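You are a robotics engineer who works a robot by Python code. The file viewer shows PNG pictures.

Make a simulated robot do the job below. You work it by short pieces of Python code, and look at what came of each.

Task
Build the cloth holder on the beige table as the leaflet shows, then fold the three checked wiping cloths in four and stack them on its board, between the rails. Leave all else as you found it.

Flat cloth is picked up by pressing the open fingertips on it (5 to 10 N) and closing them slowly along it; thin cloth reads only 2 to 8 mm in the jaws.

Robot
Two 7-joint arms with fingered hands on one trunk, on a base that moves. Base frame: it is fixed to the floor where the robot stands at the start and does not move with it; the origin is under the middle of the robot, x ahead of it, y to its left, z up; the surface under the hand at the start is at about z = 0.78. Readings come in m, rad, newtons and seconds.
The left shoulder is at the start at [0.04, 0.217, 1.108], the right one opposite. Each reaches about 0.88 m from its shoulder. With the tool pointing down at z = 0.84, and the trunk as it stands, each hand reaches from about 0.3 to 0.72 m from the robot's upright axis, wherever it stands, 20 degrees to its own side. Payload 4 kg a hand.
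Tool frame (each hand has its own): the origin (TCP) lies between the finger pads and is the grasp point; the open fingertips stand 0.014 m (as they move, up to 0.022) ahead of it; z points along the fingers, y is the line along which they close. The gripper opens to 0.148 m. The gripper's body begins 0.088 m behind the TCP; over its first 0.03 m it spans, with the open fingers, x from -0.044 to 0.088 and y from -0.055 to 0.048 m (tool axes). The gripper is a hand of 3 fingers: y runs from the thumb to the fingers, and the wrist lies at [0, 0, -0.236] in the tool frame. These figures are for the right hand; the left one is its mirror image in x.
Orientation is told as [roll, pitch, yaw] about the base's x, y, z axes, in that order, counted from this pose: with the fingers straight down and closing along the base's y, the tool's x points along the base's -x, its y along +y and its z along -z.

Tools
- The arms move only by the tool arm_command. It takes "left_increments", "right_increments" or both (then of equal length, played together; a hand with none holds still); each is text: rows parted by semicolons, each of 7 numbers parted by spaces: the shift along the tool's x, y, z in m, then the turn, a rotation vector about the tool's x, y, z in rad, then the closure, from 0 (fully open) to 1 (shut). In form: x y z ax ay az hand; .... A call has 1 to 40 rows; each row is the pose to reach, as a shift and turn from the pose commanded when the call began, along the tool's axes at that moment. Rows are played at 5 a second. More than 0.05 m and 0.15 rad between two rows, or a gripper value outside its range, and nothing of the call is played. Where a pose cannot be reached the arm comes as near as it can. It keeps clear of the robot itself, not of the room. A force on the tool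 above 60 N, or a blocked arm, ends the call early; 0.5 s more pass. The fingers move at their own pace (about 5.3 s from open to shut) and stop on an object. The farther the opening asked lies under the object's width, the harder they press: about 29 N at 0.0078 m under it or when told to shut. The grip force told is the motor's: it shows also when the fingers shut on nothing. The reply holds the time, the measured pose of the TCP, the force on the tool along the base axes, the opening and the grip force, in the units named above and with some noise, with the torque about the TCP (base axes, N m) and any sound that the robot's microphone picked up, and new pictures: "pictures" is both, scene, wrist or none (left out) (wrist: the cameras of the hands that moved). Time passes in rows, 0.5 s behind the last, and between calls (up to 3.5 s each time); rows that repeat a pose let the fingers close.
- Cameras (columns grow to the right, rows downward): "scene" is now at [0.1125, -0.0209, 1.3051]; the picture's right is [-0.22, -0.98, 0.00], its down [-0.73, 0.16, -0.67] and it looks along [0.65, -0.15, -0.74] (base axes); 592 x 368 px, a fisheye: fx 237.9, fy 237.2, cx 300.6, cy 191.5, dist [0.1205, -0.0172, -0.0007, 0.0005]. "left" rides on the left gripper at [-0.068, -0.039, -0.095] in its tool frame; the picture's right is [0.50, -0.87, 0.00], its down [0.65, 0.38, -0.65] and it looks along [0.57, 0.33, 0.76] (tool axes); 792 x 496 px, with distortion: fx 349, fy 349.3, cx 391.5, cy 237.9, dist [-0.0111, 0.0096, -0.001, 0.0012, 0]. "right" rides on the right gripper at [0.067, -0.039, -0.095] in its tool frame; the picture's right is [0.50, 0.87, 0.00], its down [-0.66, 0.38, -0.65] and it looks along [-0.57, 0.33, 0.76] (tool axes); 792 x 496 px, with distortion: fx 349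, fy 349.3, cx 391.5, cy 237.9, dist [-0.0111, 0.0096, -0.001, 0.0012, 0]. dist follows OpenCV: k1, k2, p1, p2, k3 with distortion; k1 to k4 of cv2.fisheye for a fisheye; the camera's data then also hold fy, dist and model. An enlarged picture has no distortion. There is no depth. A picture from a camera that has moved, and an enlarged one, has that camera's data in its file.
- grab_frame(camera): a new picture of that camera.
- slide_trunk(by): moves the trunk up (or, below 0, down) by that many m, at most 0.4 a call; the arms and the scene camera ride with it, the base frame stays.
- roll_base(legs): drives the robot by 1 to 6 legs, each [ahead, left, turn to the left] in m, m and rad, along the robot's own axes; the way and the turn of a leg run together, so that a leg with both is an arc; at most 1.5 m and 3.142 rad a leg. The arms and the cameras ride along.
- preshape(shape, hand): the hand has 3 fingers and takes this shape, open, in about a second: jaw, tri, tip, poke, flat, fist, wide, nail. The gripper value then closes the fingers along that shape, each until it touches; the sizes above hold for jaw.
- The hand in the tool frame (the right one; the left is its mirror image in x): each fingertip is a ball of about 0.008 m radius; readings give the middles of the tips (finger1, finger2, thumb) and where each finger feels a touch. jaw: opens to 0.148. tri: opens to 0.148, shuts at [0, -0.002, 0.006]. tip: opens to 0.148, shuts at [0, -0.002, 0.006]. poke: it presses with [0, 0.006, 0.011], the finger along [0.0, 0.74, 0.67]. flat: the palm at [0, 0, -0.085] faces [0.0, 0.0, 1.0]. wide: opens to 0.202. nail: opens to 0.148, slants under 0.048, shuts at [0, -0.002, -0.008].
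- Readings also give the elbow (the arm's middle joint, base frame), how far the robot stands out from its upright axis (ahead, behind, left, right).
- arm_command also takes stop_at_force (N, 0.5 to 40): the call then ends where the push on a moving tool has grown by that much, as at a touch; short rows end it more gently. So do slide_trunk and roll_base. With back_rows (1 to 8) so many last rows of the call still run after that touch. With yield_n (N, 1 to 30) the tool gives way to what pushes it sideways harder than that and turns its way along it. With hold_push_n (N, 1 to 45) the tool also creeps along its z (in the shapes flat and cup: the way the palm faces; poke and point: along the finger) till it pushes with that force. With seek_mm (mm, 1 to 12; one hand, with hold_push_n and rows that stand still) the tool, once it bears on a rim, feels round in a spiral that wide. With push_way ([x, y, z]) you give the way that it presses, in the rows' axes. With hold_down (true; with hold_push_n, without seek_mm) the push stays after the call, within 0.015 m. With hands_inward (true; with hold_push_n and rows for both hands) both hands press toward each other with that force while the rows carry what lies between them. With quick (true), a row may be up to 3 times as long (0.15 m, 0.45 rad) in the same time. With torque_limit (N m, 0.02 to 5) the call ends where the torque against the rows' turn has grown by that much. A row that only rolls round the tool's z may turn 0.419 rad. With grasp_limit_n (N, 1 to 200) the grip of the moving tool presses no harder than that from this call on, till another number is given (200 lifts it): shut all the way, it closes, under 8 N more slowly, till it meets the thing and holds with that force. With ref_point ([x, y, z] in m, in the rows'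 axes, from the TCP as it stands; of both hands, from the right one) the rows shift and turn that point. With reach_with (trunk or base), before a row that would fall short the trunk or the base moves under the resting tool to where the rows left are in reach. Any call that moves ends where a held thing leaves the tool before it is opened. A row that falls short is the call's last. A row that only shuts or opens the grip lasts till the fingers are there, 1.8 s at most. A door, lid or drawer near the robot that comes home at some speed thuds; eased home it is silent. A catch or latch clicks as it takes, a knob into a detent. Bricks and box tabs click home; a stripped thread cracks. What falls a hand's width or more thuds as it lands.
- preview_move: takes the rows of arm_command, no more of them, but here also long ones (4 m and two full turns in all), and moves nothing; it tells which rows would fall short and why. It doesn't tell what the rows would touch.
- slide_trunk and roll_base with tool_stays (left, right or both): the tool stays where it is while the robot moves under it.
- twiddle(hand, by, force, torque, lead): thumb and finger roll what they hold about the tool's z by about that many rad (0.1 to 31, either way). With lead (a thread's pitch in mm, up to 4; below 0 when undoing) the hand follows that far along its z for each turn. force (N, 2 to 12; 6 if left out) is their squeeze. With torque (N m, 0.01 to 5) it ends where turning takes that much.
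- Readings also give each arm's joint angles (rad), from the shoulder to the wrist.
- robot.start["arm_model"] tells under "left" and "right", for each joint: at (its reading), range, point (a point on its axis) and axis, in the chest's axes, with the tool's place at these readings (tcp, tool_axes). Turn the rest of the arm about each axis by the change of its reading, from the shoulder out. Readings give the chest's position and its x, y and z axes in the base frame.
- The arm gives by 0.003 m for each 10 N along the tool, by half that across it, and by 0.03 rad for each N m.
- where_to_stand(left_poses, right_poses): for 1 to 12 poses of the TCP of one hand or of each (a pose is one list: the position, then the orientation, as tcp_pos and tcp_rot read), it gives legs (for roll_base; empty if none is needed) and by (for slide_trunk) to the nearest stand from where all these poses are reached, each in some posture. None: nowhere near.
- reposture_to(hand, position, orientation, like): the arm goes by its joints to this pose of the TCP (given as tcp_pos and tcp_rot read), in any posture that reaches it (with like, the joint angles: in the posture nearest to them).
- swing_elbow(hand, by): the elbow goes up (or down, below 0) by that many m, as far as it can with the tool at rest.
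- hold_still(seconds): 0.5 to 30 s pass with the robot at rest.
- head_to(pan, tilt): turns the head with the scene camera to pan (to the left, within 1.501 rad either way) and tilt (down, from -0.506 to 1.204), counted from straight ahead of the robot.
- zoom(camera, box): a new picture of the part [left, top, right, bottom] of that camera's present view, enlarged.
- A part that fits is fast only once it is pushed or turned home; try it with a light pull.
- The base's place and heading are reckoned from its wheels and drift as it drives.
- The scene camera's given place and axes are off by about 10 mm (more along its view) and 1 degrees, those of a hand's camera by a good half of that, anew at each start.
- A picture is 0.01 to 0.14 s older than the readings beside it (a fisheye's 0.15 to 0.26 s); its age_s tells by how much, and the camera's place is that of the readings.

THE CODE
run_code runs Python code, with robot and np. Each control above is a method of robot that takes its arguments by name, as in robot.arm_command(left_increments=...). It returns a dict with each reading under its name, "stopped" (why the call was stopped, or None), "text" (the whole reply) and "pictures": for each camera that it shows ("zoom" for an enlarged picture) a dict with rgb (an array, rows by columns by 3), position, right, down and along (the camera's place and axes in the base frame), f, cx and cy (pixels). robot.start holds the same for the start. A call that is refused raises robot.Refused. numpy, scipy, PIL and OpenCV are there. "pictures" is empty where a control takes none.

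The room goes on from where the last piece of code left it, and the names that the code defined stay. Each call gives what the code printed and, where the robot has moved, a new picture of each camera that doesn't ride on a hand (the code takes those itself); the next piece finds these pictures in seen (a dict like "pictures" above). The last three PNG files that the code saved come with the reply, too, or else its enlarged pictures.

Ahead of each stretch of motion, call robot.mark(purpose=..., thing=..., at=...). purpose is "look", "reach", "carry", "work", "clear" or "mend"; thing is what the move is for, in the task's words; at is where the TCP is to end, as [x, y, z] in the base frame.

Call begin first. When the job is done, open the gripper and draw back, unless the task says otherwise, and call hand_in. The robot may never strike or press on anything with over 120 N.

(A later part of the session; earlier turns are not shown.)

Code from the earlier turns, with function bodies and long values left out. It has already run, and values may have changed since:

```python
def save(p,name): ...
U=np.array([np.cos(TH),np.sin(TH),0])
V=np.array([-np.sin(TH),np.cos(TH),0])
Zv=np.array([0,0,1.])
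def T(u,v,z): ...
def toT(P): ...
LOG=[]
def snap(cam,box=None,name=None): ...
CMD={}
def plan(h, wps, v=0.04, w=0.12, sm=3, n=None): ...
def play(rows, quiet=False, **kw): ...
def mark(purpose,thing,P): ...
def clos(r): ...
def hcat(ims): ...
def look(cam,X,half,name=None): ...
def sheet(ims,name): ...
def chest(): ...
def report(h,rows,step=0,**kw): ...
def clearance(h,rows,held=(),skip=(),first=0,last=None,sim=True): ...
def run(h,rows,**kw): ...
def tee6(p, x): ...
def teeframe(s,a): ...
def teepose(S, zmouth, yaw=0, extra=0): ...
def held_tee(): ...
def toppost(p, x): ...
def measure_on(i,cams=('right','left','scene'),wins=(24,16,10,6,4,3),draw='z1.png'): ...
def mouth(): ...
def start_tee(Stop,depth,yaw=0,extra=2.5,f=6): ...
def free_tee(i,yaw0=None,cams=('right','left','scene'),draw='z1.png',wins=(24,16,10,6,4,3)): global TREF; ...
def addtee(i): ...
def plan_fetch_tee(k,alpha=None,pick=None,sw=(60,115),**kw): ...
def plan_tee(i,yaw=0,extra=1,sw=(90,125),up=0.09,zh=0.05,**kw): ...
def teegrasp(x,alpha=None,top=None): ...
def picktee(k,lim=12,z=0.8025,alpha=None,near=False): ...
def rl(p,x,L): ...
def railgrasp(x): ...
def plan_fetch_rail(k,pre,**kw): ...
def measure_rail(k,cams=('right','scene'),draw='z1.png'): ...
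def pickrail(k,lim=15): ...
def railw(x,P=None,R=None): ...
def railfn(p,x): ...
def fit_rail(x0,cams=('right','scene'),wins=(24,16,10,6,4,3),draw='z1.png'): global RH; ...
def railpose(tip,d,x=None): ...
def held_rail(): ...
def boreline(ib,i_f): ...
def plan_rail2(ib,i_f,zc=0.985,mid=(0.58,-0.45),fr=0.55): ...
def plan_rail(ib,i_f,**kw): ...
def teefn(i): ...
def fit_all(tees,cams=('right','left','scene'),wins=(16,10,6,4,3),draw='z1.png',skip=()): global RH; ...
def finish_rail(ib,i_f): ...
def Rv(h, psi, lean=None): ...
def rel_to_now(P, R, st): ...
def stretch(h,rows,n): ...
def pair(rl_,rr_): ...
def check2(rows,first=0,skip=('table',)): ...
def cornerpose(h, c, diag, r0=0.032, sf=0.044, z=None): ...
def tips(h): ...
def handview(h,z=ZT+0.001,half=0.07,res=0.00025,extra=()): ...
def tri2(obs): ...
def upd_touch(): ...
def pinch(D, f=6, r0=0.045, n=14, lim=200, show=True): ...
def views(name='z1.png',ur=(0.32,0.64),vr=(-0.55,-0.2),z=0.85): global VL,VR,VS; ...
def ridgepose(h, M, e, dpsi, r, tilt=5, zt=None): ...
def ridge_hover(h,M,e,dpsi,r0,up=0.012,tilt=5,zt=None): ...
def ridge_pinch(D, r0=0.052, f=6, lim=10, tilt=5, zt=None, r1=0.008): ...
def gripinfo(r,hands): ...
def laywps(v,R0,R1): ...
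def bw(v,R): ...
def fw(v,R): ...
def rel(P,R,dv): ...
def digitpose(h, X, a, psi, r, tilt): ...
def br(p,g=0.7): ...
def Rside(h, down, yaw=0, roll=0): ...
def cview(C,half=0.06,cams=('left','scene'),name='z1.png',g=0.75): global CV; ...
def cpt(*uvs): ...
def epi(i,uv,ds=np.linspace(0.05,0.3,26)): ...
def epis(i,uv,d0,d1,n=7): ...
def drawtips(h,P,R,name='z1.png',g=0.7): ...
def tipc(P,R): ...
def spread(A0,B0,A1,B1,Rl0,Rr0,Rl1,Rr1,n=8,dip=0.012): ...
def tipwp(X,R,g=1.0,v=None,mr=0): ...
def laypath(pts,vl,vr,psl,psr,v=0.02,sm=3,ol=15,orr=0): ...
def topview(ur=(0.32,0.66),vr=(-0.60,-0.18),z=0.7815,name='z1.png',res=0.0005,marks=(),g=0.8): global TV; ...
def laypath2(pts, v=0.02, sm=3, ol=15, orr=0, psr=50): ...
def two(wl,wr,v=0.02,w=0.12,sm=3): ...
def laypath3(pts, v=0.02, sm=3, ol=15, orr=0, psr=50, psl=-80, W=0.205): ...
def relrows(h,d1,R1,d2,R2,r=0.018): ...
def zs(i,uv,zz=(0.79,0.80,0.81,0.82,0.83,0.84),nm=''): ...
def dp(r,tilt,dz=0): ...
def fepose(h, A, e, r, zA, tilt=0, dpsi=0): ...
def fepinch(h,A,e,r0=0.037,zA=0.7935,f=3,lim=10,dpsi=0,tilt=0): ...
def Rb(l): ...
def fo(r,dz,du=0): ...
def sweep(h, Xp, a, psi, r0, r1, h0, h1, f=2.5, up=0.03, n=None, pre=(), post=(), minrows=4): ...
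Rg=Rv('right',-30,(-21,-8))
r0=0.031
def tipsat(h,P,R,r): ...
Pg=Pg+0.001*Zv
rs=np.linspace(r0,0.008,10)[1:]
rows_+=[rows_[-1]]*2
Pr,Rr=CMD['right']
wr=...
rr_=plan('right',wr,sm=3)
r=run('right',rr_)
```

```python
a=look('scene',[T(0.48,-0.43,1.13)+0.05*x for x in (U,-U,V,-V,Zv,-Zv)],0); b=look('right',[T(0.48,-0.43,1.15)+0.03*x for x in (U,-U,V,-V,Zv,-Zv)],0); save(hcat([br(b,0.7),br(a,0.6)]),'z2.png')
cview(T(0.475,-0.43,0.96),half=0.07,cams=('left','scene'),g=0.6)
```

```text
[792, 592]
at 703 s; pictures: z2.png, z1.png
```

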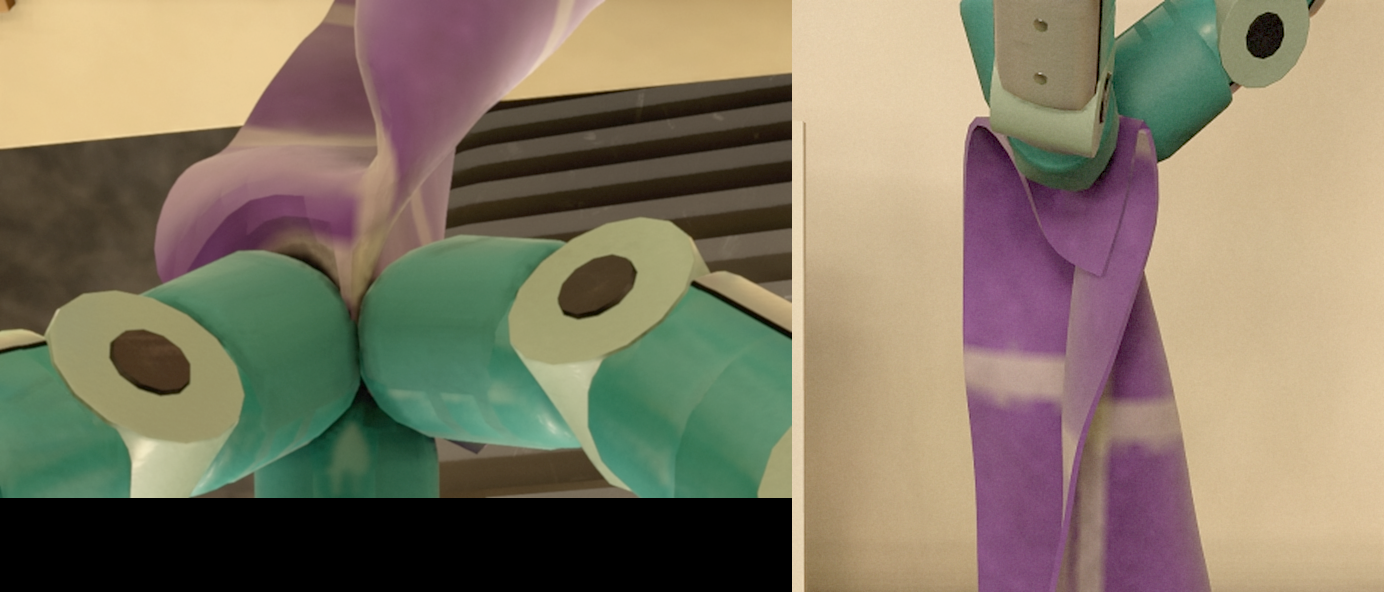

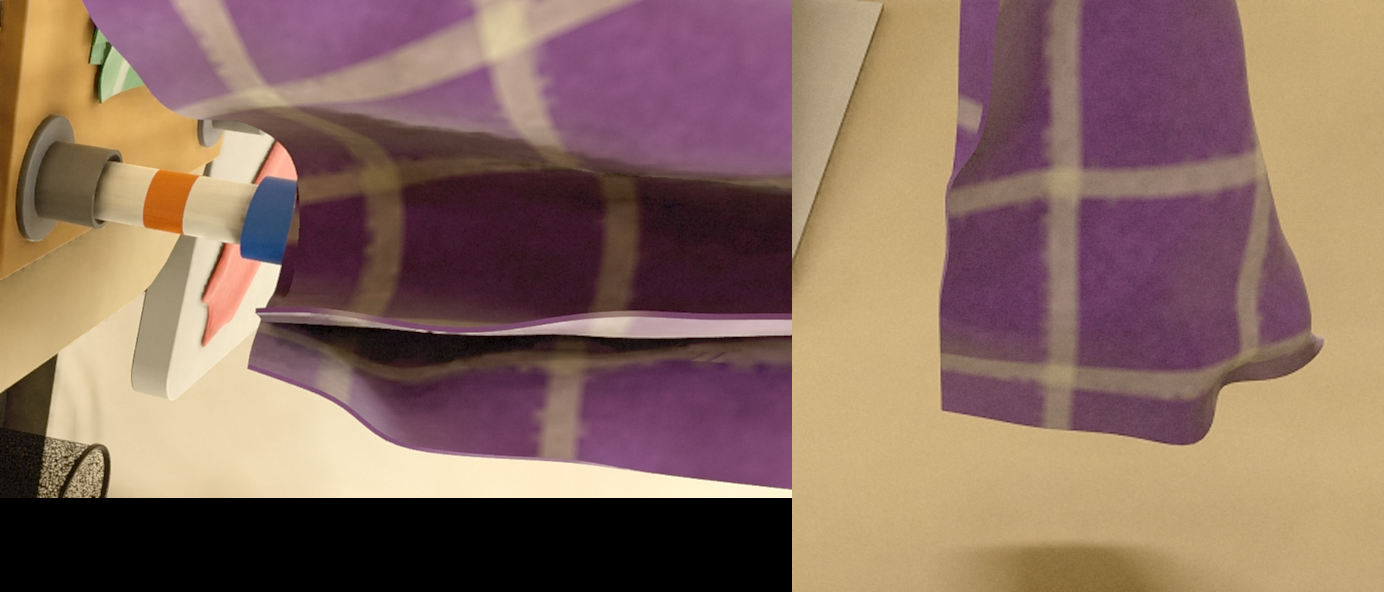

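```python
print('outer corner',cpt((248,367),(942,410)))
print('outer stripe1',cpt((340,403),(941,361)))
print('outer stripe2',cpt((556,460),(948,203)))
for uv in ((257,313),(375,322),(610,315),(295,200),(180,110)): epis(0,uv,0.29,0.37,5)
```

```text
outer corner (array([ 0.4506, -0.3957,  0.9502]), array([0.0005, 0.0005]))
outer stripe1 (array([ 0.4461, -0.3975,  0.9721]), array([0.0002, 0.0002]))
outer stripe2 (array([ 0.4435, -0.4023,  1.0195]), array([0.0004, 0.0004]))
(257, 313)
      [860 345] [ 0.469 -0.376  0.954]
      [938 377] [ 0.463 -0.394  0.949]
      [1015  408] [ 0.457 -0.413  0.944]
      [1092  440] [ 0.451 -0.431  0.94 ]
      [1169  471] [ 0.445 -0.45   0.935]
(375, 322)
      [873 269] [ 0.471 -0.381  0.977]
      [954 296] [ 0.465 -0.4    0.974]
      [1036  324] [ 0.459 -0.419  0.971]
      [1119  352] [ 0.453 -0.438  0.968]
      [1201  380] [ 0.447 -0.456  0.965]
(610, 315)
      [883 103] [ 0.479 -0.387  1.017]
      [972 120] [ 0.473 -0.406  1.017]
      [1061  137] [ 0.468 -0.425  1.017]
      [1152  155] [ 0.462 -0.445  1.017]
      [1244  172] [ 0.457 -0.464  1.016]
(295, 200)
      [891 282] [ 0.49  -0.382  0.954]
      [968 308] [ 0.486 -0.401  0.949]
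      [1046  335] [ 0.481 -0.42   0.945]
      [1122  361] [ 0.477 -0.439  0.94 ]
      [1198  387] [ 0.472 -0.458  0.936]
(180, 110)
      [885 319] [ 0.505 -0.377  0.928]
      [958 346] [ 0.501 -0.396  0.921]
      [1029  373] [ 0.497 -0.414  0.915]
      [1100  400] [ 0.494 -0.433  0.908]
      [1170  426] [ 0.49  -0.452  0.902]
at 703 s; pictures: none, as the robot has not moved
```

```python
Rg=Rv('left',0,(0,82)); r0=0.018; Xg=T(0.472,-0.415,0.964); Pg=Xg-0.006*Rg[:,2]
rl_=plan('left',[(Pg+0.04*V,Rg,clos(r0))],v=0.018,w=0.06,sm=3); print(report('left',rl_),clearance('left',rl_))
mark('reach','purple wiping cloth: second corner',Pg)
r=run('left',rl_)
cview(T(0.465,-0.405,0.965),half=0.04,cams=('left','scene'),g=0.6); drawtips('left',Pg,Rg,g=0.6)
```

```text
{'n': 13, 'q': array([ 0.87,  0.78, -0.94,  1.81, -1.08,  1.02, -0.95]), 'margin': 0.71, 'j': 4, 'err': 0.0007, 'elbz': 0.957, 'elb': array([0.25, 0.04, 0.96]), 'dq': 0.06, 'tcpz': 0.965} {}
  off by left 0.0036 0.007
left t=706.0 uvz [ 0.4721 -0.3702  0.9614] F [ 3.5 -1.1  1.6] w 0.0221 gf 0.0 q [ 0.88  0.78 -0.96  1.81 -1.07  1.01 -0.94] stopped: None
elbow [0.252 0.035 0.96 ]
[792, 592]
at 707 s; pictures: scene, z1.png
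```

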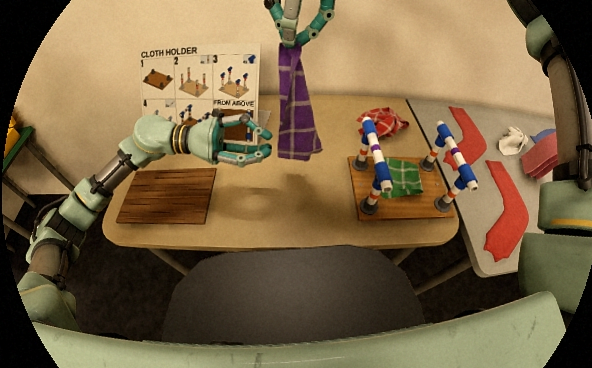

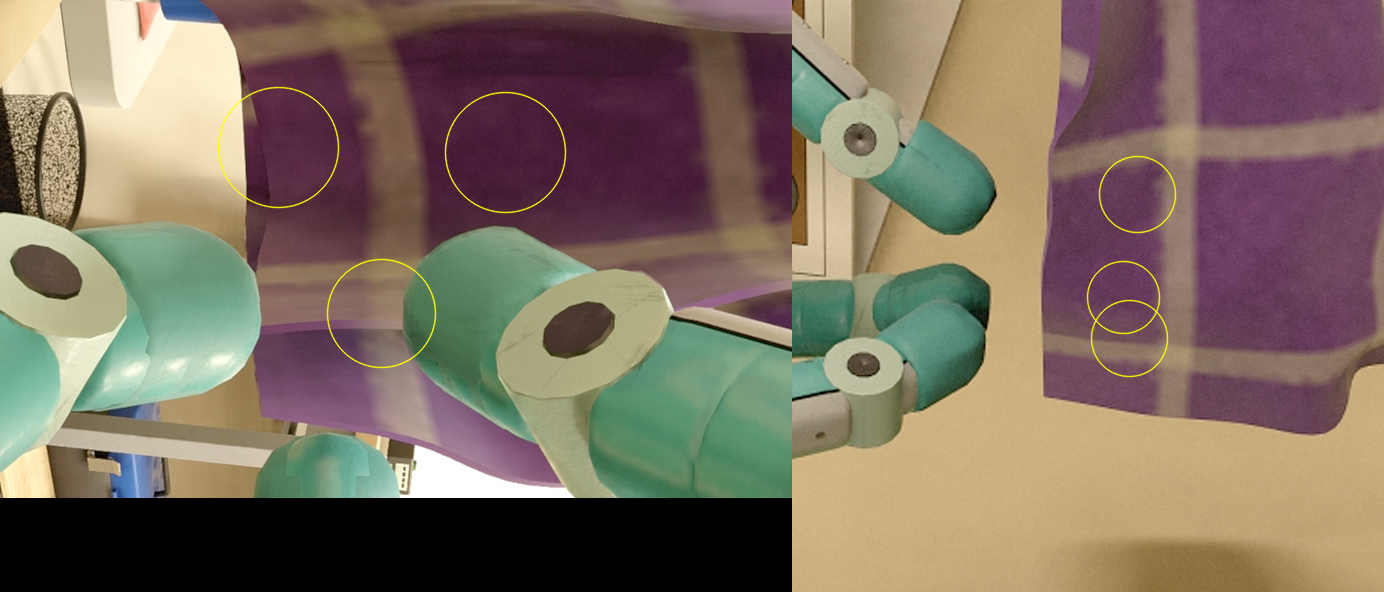

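```python
L=[p for p in LOG[-10:] if p['cam']=='left']; p0=L[-2]; p1=L[-1]; print([(p['id'],p['rgb'].shape) for p in L])
print('inner stripe1',tri2([(p0,(375,322)),(p1,(378,327))]))
print('outer stripe1',tri2([(p0,(340,403)),(p1,(413,441))]))
print('inner corner',tri2([(p0,(257,313)),(p1,(252,330))]))
print('outer corner',tri2([(p0,(248,367)),(p1,(262,416))]))
print('inner cross',epis(0,(395,262),0.12,0.17,6))
print([np.round(t,3) for t in tips('left')])
```

```text
[(419, (496, 792, 3)), (424, (498, 792, 3)), (426, (498, 792, 3))]
inner stripe1 (array([ 0.4625, -0.4021,  0.9689]), array([0.0046, 0.0046]))
outer stripe1 (array([ 0.4464, -0.3961,  0.9716]), array([0.0009, 0.0009]))
inner corner (array([ 0.4622, -0.3967,  0.9483]), array([0.0002, 0.0002]))
outer corner (array([ 0.4515, -0.3919,  0.9504]), array([0.0004, 0.0004]))
(395, 262)
      [935 202] [ 0.492 -0.371  0.967]
      [972 221] [ 0.486 -0.38   0.967]
      [1010  240] [ 0.481 -0.388  0.967]
      [1048  260] [ 0.475 -0.396  0.966]
      [1086  279] [ 0.47  -0.405  0.966]
      [1125  299] [ 0.464 -0.413  0.966]
inner cross None
[array([ 0.481, -0.373,  0.946]), array([ 0.454, -0.375,  0.961]), array([ 0.481, -0.377,  0.976])]
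at 707 s; pictures: none, as the robot has not moved
```

```python
Pl,Rl=CMD['left']; Pg=Pl+0.0015*U-0.039*V+0.003*Zv
r=run('left',plan('left',[(Pg+0.02*V,Rg,clos(r0),0.009),(Pg,Rg,clos(r0),0.006)],sm=2)); print([np.round(t,3) for t in tips('left')])
cview(T(0.465,-0.405,0.965),half=0.04,cams=('left','scene'),g=0.6)
```

```text
off by left 0.0032 0.007
left t=708.8 uvz [ 0.4739 -0.4085  0.9647] F [ 3.4 -0.6  1.2] w 0.0221 gf 0.0 q [ 0.91  0.71 -1.    1.83 -1.12  0.92 -0.83] stopped: None
elbow [0.271 0.015 0.956]
[array([ 0.483, -0.411,  0.949]), array([ 0.456, -0.414,  0.964]), array([ 0.483, -0.415,  0.979])]
[792, 592]
at 710 s; pictures: scene, z1.png
```

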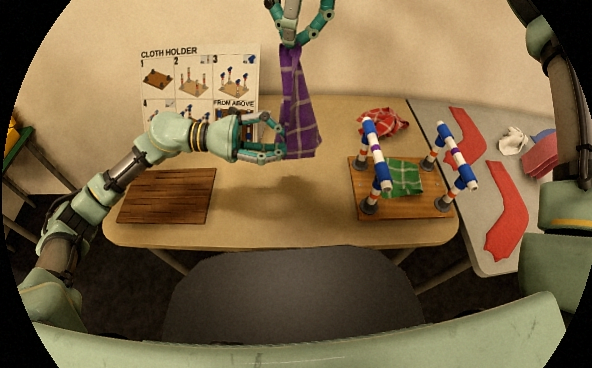

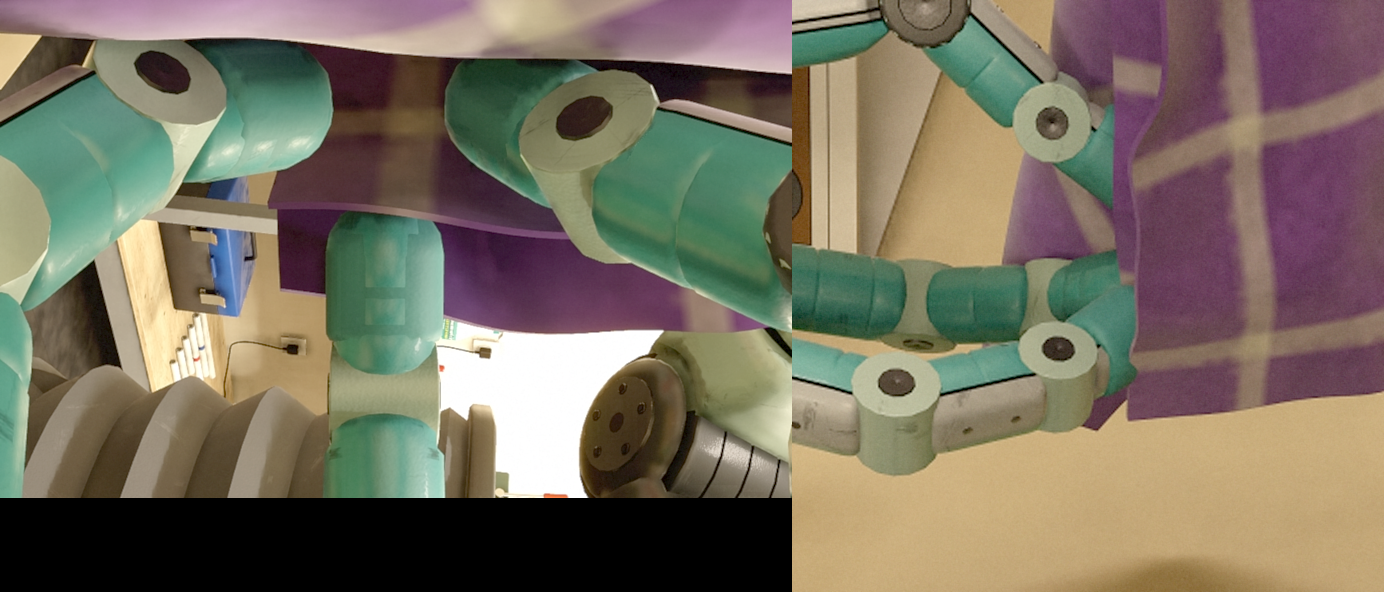

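```python
rs=np.linspace(r0,0.008,6)[1:]
rows_=[(Pg+min(1,2*(r0-x)/(r0-0.008))*(-0.004*V)+(r0-x)/(r0-0.008)*(-0.003*U),Rg,min(clos(x),1)) for x in rs]; rows_+=[rows_[-1]]*2
r=play({'left':rows_},grasp_limit_n=10); gripinfo(r,['left'])
cview(T(0.465,-0.405,0.965),half=0.04,cams=('left','scene'),g=0.6); print([np.round(t,3) for t in tips('left')],[np.round(t,3) for t in tips('right')])
```

```text
off by left 0.0031 0.007
left t=715.0 uvz [ 0.4706 -0.4128  0.9648] F [ 3.6 -1.1  1.8] w 0.0109 gf 10.1 q [ 0.91  0.71 -1.    1.84 -1.13  0.9  -0.81] stopped: None
left [[-0.0059, 0.0017, 0.0022], [0.0079, 0.005, 0.0034], [-0.0003, -0.0077, 0.0026]] gaps f1-f2 0.0142 f1-th 0.0109 f2-th 0.0151 None
[792, 592]
[array([ 0.475, -0.414,  0.96 ]), array([ 0.461, -0.416,  0.964]), array([ 0.475, -0.416,  0.971])] [array([ 0.485, -0.44 ,  1.166]), array([ 0.474, -0.427,  1.167]), array([ 0.486, -0.423,  1.168])]
at 716 s; pictures: scene, z1.png
```

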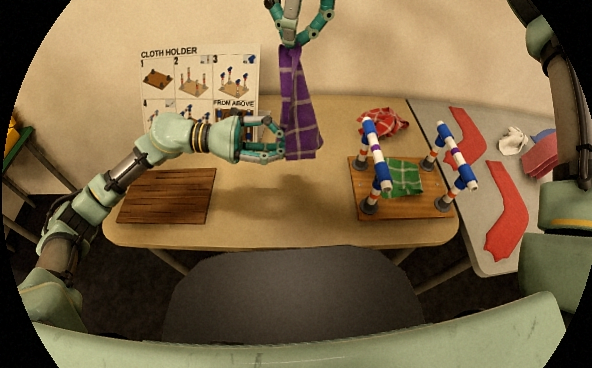

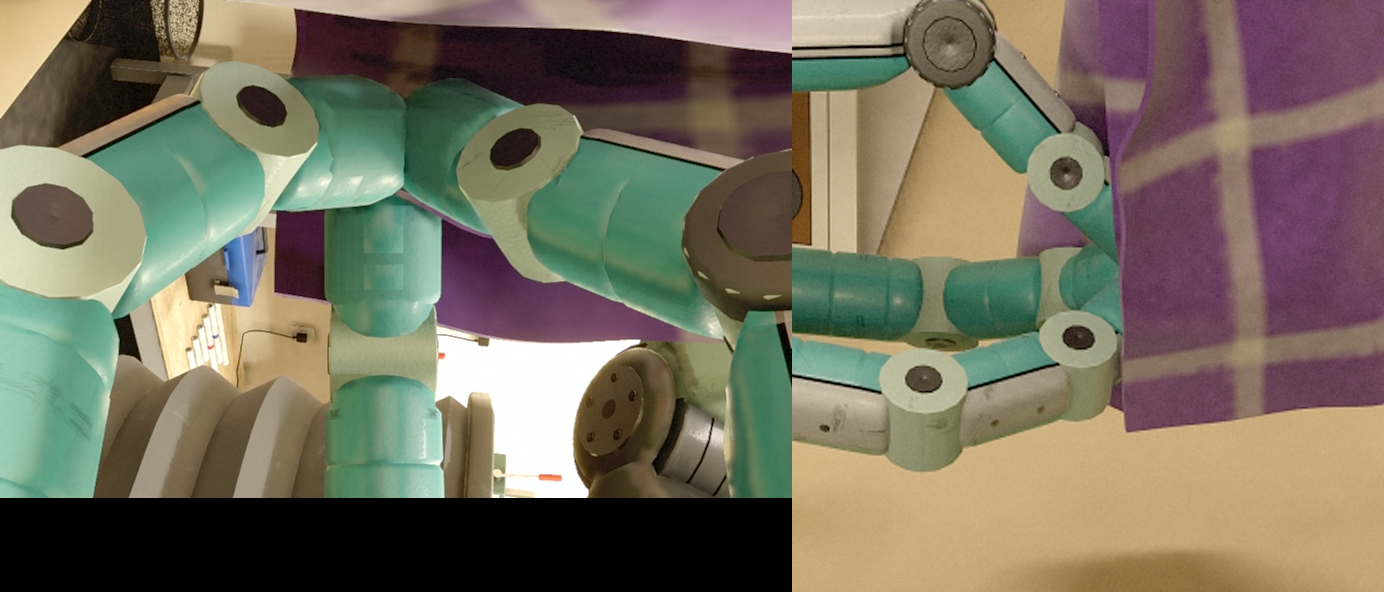

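```python
Pl,Rl=CMD['left']; Pr,Rr=CMD['right']
RlE=Rv('left',-15,(0,15)); RrE=Rv('right',70,(0,0))
A0,B0=tipc(Pl,Rl),tipc(Pr,Rr); print(np.linalg.norm(A0-B0))
A1,B1=T(0.46,-0.285,1.06),T(0.46,-0.482,1.06)
rows=spread(A0,B0,A1,B1,Rl,Rr,RlE,RrE,dip=0.015); ok=check2(rows)
print([round(float(np.linalg.norm(tipc(*a[:2])-tipc(*b[:2]))),3) for a,b in zip(rows['left'],rows['right'])])
```

```text
0.19763798592082787
hands (0.055, 20, 'pip', 'cam')
left {'n': 21, 'q': array([ 1.92,  0.68, -1.5 ,  1.82, -1.72,  1.87, -0.78]), 'margin': 0.63, 'j': 4, 'err': 0.0007, 'elbz': 0.955, 'elb': array([0.31, 0.01, 1.23]), 'dq': 0.06, 'tcpz': 0.968}
     {}
right {'n': 21, 'q': array([ 2.03,  0.42, -1.61,  1.78, -1.79,  1.99, -1.5 ]), 'margin': 0.72, 'j': 2, 'err': 0.0008, 'elbz': 1.275, 'elb': array([ 0.39, -0.75,  1.28]), 'dq': 0.08, 'tcpz': 1.066}
     {}
every row is in reach
left fingertips at the last pose, as now bent (base frame): [[0.517, -0.171, 1.06], [0.503, -0.175, 1.058], [0.516, -0.182, 1.062]]
right fingertips at the last pose, as now bent (base frame): [[0.565, -0.363, 1.063], [0.553, -0.376, 1.063], [0.549, -0.363, 1.063]]
[0.197, 0.195, 0.191, 0.188, 0.186, 0.184, 0.183, 0.183, 0.182, 0.182, 0.182, 0.182, 0.182, 0.183, 0.184, 0.185, 0.187, 0.19, 0.194, 0.197, 0.197]
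at 718 s; pictures: scene
```

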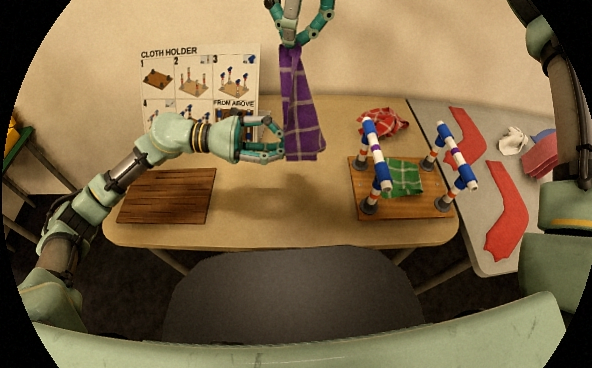

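```python
mark('work','purple wiping cloth: spread it by two corners',rows['right'][-1][0])
r=play(rows); gripinfo(r,['left','right'])
views(ur=(0.40,0.54),vr=(-0.55,-0.22),z=1.1)
```

```text
off by left 0.0037 0.005
left t=723.1 uvz [ 0.4606 -0.2846  1.0623] F [ 0.  -0.7  0. ] w 0.0106 gf 9.8 q [ 1.91  0.69 -1.49  1.83 -1.72  1.87 -0.78] stopped: None
right t=723.1 uvz [ 0.4594 -0.4836  1.0657] F [-0.5 -0.8  0.6] w 0.0102 gf 9.5 q [ 2.03  0.43 -1.61  1.79 -1.79  1.99 -1.49] stopped: None
left [[-0.0059, 0.0017, 0.0022], [0.0063, 0.0049, 0.0029], [-0.0003, -0.0077, 0.0026]] gaps f1-f2 0.0126 f1-th 0.0109 f2-th 0.0142 None
right [[0.0077, 0.0041, 0.0034], [-0.0087, -0.0001, 0.0036], [0.0006, -0.0082, 0.0029]] gaps f1-f2 0.0169 f1-th 0.0142 f2-th 0.0124 None
at 724 s; pictures: scene, z1.png
```

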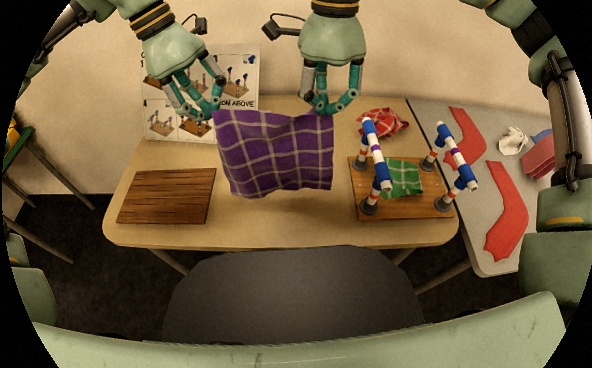

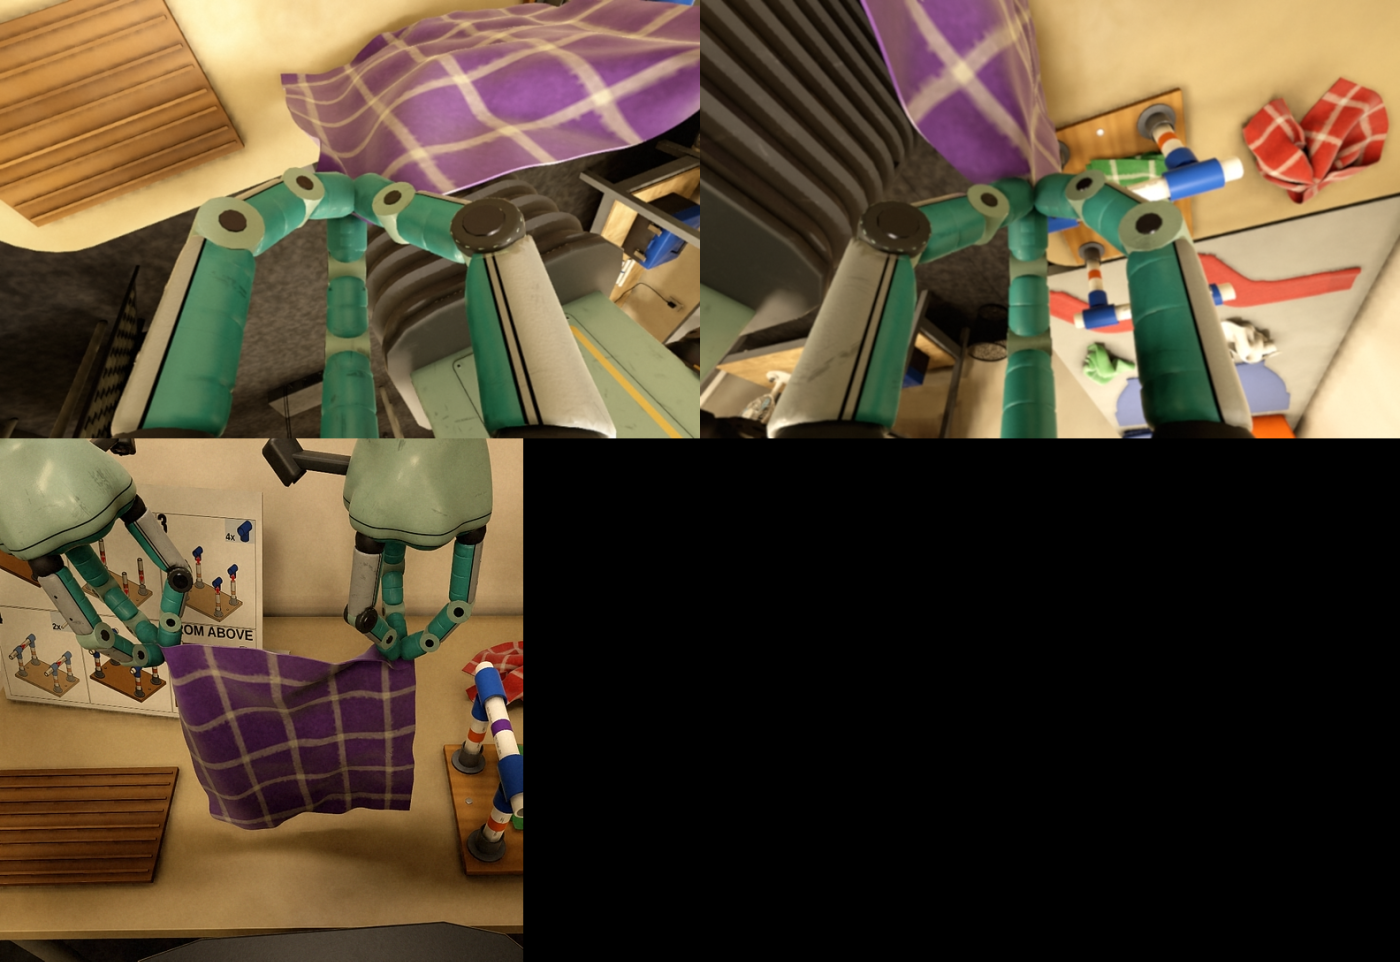

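```python
a=look('scene',[T(0.46,-0.46,1.03)+0.06*x for x in (U,-U,V,-V,Zv,-Zv)],0); b=look('left',[T(0.46,-0.47,z) for z in (0.8,1.07)]+[T(0.46,-0.38,0.9),T(0.46,-0.53,0.9)],10)
c=look('scene',[T(0.46,v,z) for z in (0.8,1.07) for v in (-0.26,-0.52)],3); d=look('right',[T(0.46,-0.483,1.05)+0.03*x for x in (U,-U,V,-V,Zv,-Zv)],0)
sheet([br(a,0.6),br(b,0.7),br(c,0.6),br(d,0.7)],'z1.png')
```

```text
at 724 s; pictures: z1.png
```

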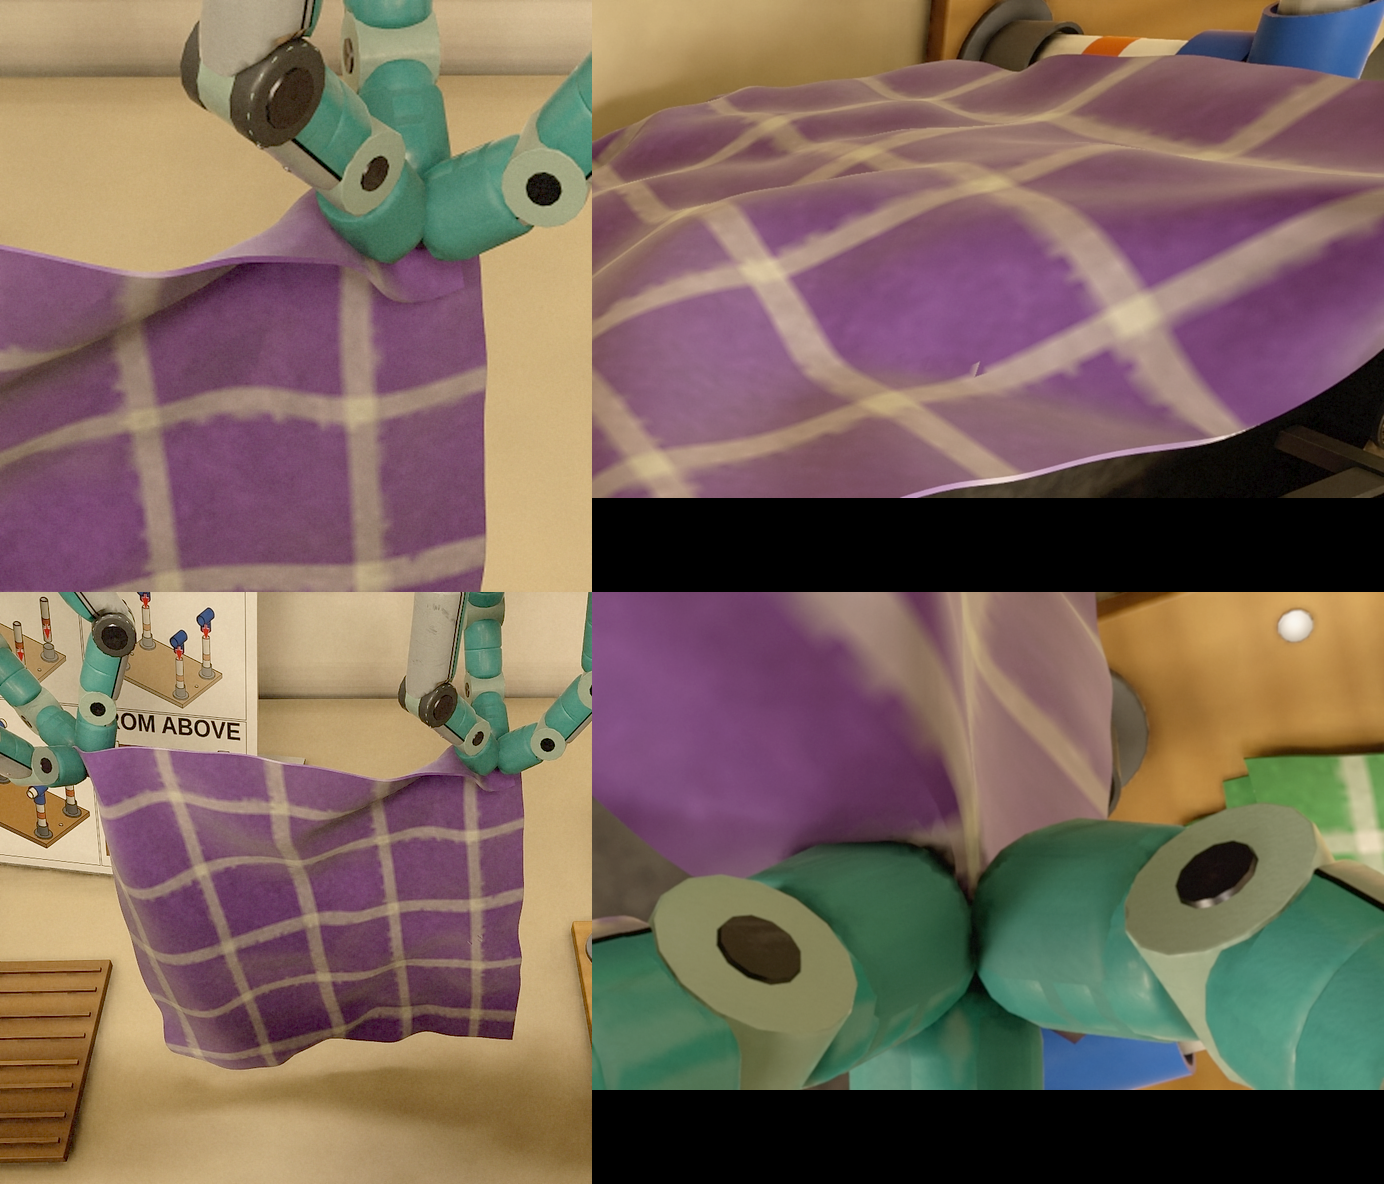

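```python
wl=[tipwp(T(0.575,-0.272,1.062),Rv('left',0,(-8,15)),1.0)]; wr=[tipwp(T(0.575,-0.485,1.045),Rv('right',65,(-8,0)),1.0)]
rows=two(wl,wr,v=0.014,sm=4); ok=check2(rows)
if ok:
    mark('work','purple wiping cloth: lay its lower half for the first fold',T(0.365,-0.485,0.87))
    r=play(rows); gripinfo(r,['left','right'])
    views(ur=(0.52,0.62),vr=(-0.55,-0.22),z=1.08)
```

```text
hands (0.055, 0, 'pip', 'cam')
left {'n': 13, 'q': array([ 1.89,  0.57, -1.55,  1.46, -1.83,  1.82, -0.76]), 'margin': 0.69, 'j': 4, 'err': 0.0005, 'elbz': 1.224, 'elb': array([ 0.34, -0.03,  1.22]), 'dq': 0.04, 'tcpz': 1.066}
     {}
right {'n': 13, 'q': array([ 1.99,  0.36, -1.71,  1.49, -1.93,  1.89, -1.62]), 'margin': 0.72, 'j': 4, 'err': 0.0005, 'elbz': 1.262, 'elb': array([ 0.4 , -0.73,  1.26]), 'dq': 0.04, 'tcpz': 1.051}
     {}
every row is in reach
left fingertips at the last pose, as now bent (base frame): [[0.625, -0.132, 1.062], [0.613, -0.138, 1.06], [0.626, -0.143, 1.064]]
right fingertips at the last pose, as now bent (base frame): [[0.677, -0.342, 1.048], [0.664, -0.352, 1.047], [0.662, -0.34, 1.047]]
  off by left 0.0036 0.005
left t=727.8 uvz [ 0.5747 -0.2716  1.0644] F [-0.  -0.6 -0.2] w 0.0106 gf 10.0 q [ 1.89  0.57 -1.55  1.47 -1.83  1.82 -0.76] stopped: None
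right t=727.8 uvz [ 0.5743 -0.4866  1.0501] F [-1.3 -1.   0.5] w 0.0106 gf 10.0 q [ 2.    0.36 -1.72  1.48 -1.92  1.89 -1.63] stopped: None
left [[-0.0059, 0.0017, 0.0022], [0.0063, 0.0049, 0.0029], [-0.0003, -0.0077, 0.0026]] gaps f1-f2 0.0126 f1-th 0.0109 f2-th 0.0142 None
right [[0.0077, 0.0041, 0.0034], [-0.0087, -0.0001, 0.0036], [0.0006, -0.0082, 0.0029]] gaps f1-f2 0.0169 f1-th 0.0142 f2-th 0.0124 None
at 728 s; pictures: scene, z1.png
```

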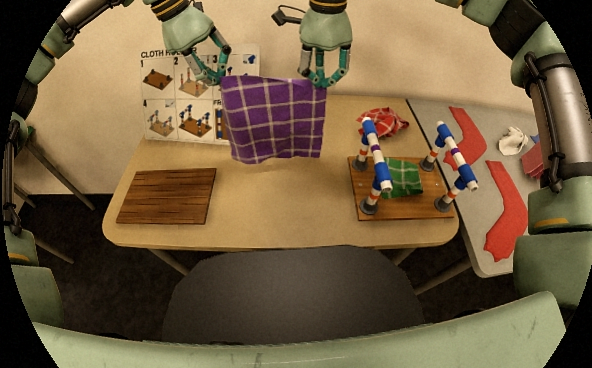

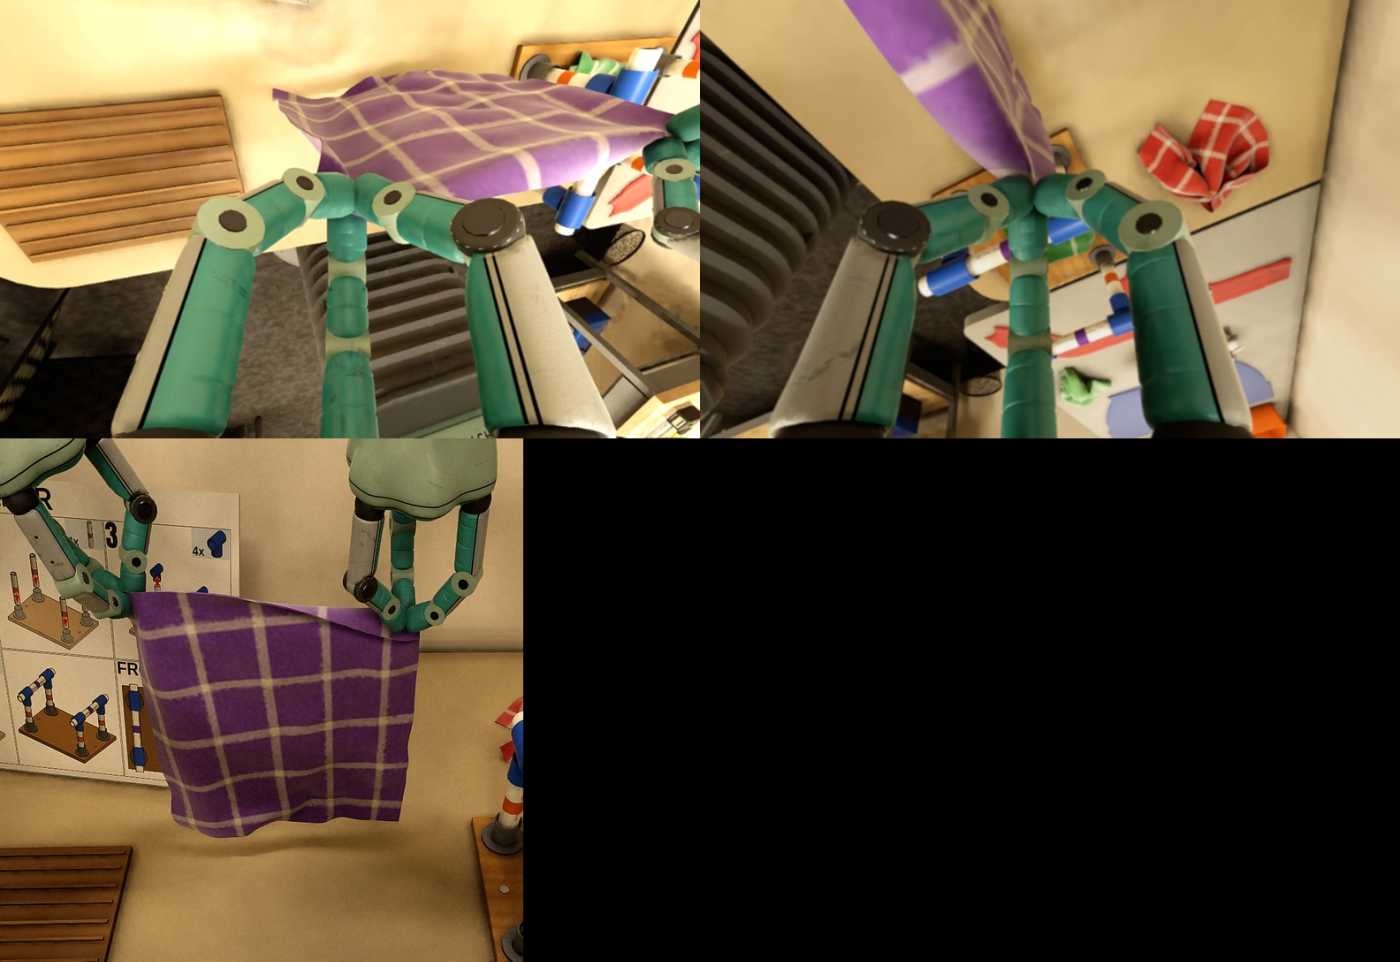

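```python
pts=[(0.572,1.025,1.01,-8,-8,-0.274,0.012),(0.525,0.965,0.95,-6,-6,-0.278),(0.445,0.907,0.893,-2,-2,-0.282),(0.362,0.875,0.862,2,2,-0.284)]
rows=laypath3(pts,v=0.016,ol=15,psl=0,psr=62,W=0.212); ok=check2(rows)
if ok:
    r=play(rows); gripinfo(r,['left','right'])
    topview(); pL=snap('left'); pR=snap('right'); save(hcat([pL['rgb'],pR['rgb']]),'z2.png')
```

```text
hands (0.07, 0, 'pip', 'cam')
left {'n': 23, 'q': array([ 1.52,  0.83, -1.56,  2.32, -2.01,  1.58, -0.1 ]), 'margin': 0.19, 'j': 4, 'err': 0.0005, 'elbz': 1.108, 'elb': array([0.3 , 0.05, 1.11]), 'dq': 0.05, 'tcpz': 0.881}
     {}
right {'n': 23, 'q': array([ 1.62,  0.47, -1.69,  2.29, -2.12,  1.76, -0.8 ]), 'margin': 0.23, 'j': 4, 'err': 0.0005, 'elbz': 1.136, 'elb': array([ 0.42, -0.77,  1.14]), 'dq': 0.05, 'tcpz': 0.868}
     {'tee3': (0.045, 16, 'pip'), 'railL': (0.048, 17, 'pip'), 'post3': (0.058, 15, 'pip')}
every row is in reach
left fingertips at the last pose, as now bent (base frame): [[0.42, -0.191, 0.875], [0.408, -0.197, 0.875], [0.422, -0.201, 0.877]]
right fingertips at the last pose, as now bent (base frame): [[0.472, -0.401, 0.863], [0.459, -0.41, 0.865], [0.458, -0.398, 0.865]]
left t=733.4 uvz [ 0.3623 -0.2831  0.8779] F [ 0.9 -0.7  0. ] w 0.0106 gf 10.5 q [ 1.51  0.83 -1.55  2.32 -2.01  1.58 -0.1 ] stopped: None
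right t=733.4 uvz [ 0.3615 -0.4968  0.8676] F [-0.  -0.6  0.8] w 0.0106 gf 10.5 q [ 1.61  0.48 -1.69  2.28 -2.12  1.76 -0.81] stopped: None
left [[-0.0059, 0.0017, 0.0022], [0.0063, 0.0049, 0.0029], [-0.0003, -0.0077, 0.0026]] gaps f1-f2 0.0126 f1-th 0.0109 f2-th 0.0142 None
right [[0.0077, 0.0041, 0.0034], [-0.0083, 0.0015, 0.0029], [0.0006, -0.0082, 0.0029]] gaps f1-f2 0.0162 f1-th 0.0142 f2-th 0.0132 None
at 733 s; pictures: scene, z1.png, z2.png
```

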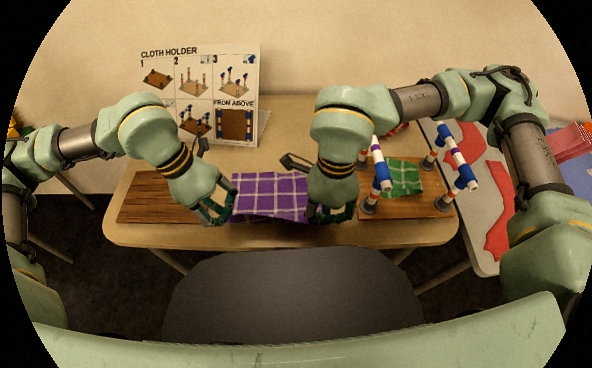

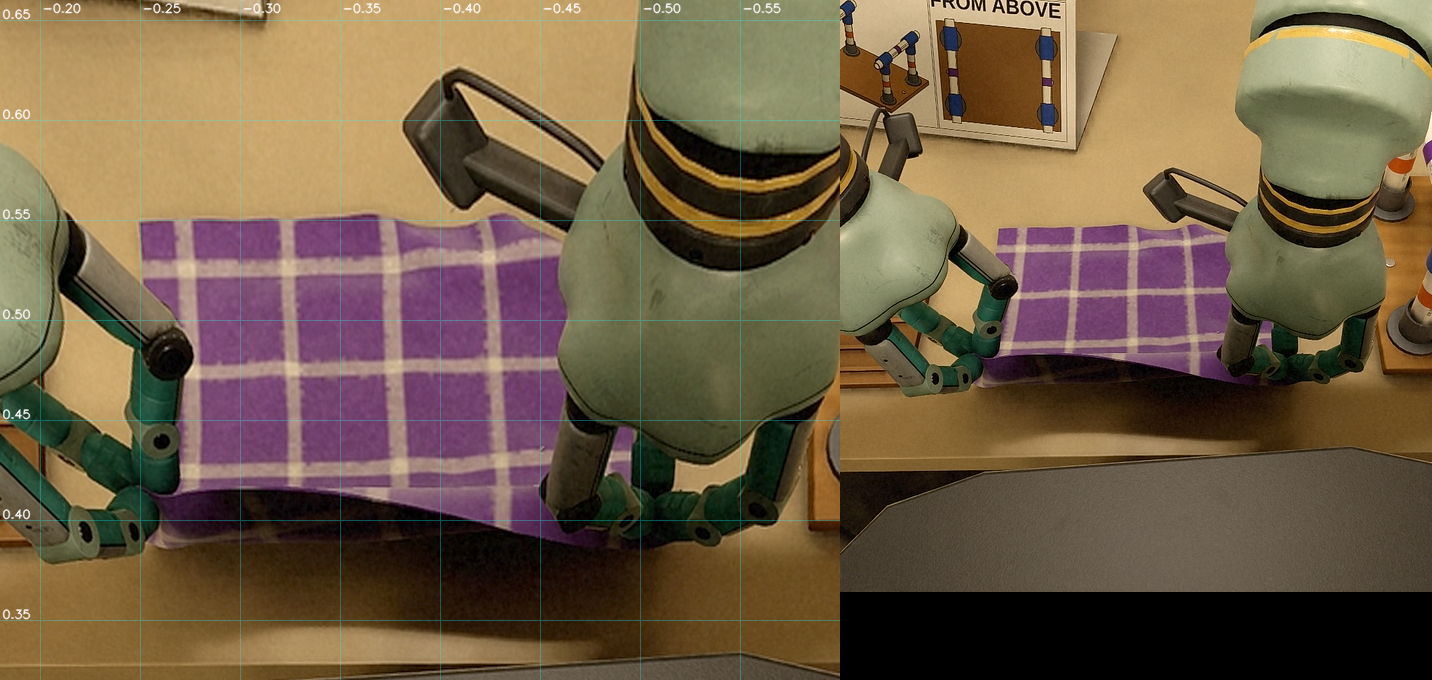

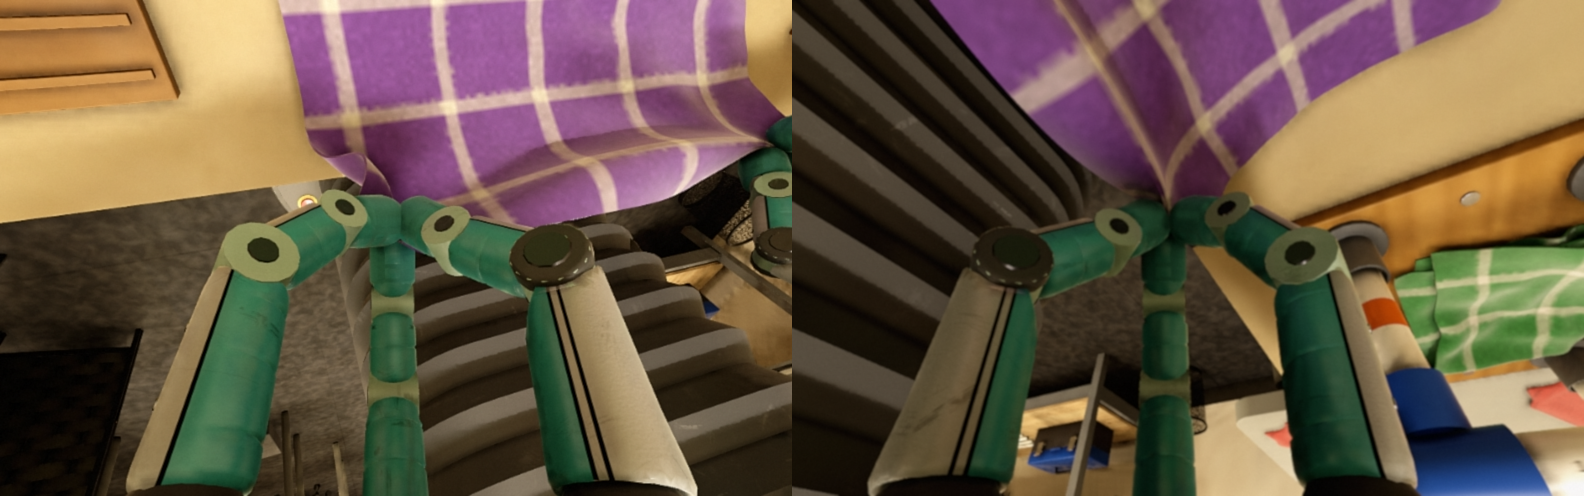

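```python
def foldover(ul,ur,vl,vr,u0,psl0,psl1,psr,ll=10,lr=15,ol=15,dz=0.013):
    wl=[tipwp(T(u0+(ul-u0)*a,CMDv('left')+(vl-CMDv('left'))*min(1,a*2),z+dz*(1-a)),Rv('left',psl0+(psl1-psl0)*a,(ll*a,ol)),1.0,sp) for a,z,sp in ((0.32,0.876,None),(0.68,0.854,None),(0.92,0.816,0.012),(1,0.80,0.008))]
    wr=[tipwp(T(u0+(ur-u0)*a,CMDv('right')+(vr-CMDv('right'))*min(1,a*2),z),Rv('right',psr,(lr*a,0)),1.0,sp) for a,z,sp in ((0.32,0.874,None),(0.68,0.852,None),(0.92,0.816,0.012),(1,0.80,0.008))]
    n=len(plan('left',wl,v=0.016,w=0.3,sm=3)); return {'left':plan('left',wl,v=0.016,w=0.3,sm=3,n=n),'right':plan('right',wr,v=0.016,w=0.3,sm=3,n=n)}
def CMDv(h): return toT(tipc(*CMD[h]))[1]
rows=foldover(0.533,0.52,-0.272,-0.484,0.362,0,-25,58,ll=6); ok=check2(rows)
```

```text
hands (0.072, 0, 'pip', 'cam')
left {'n': 19, 'q': array([ 1.46,  0.58, -1.68,  1.48, -1.84,  1.52, -1.13]), 'margin': 0.2, 'j': 4, 'err': 0.0006, 'elbz': 1.082, 'elb': array([ 0.35, -0.02,  1.08]), 'dq': 0.09, 'tcpz': 0.806}
     {'leaflet': (0.019, 18, 'cam'), 'rack': (0.032, 17, 'pip')}
right {'n': 19, 'q': array([ 1.52,  0.32, -1.78,  1.36, -1.88,  1.76, -1.53]), 'margin': 0.24, 'j': 4, 'err': 0.0005, 'elbz': 1.099, 'elb': array([ 0.43, -0.71,  1.1 ]), 'dq': 0.08, 'tcpz': 0.806}
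     {'tee3': (0.052, 6, 'pip'), 'railL': (0.055, 4, 'pip'), 'post3': (0.057, 7, 'pip'), 'tee2': (0.058, 15, 'palm')}
every row is in reach
left fingertips at the last pose, as now bent (base frame): [[0.586, -0.143, 0.8], [0.572, -0.143, 0.8], [0.583, -0.153, 0.802]]
right fingertips at the last pose, as now bent (base frame): [[0.624, -0.354, 0.799], [0.611, -0.363, 0.804], [0.61, -0.35, 0.803]]
at 733 s; pictures: scene
```

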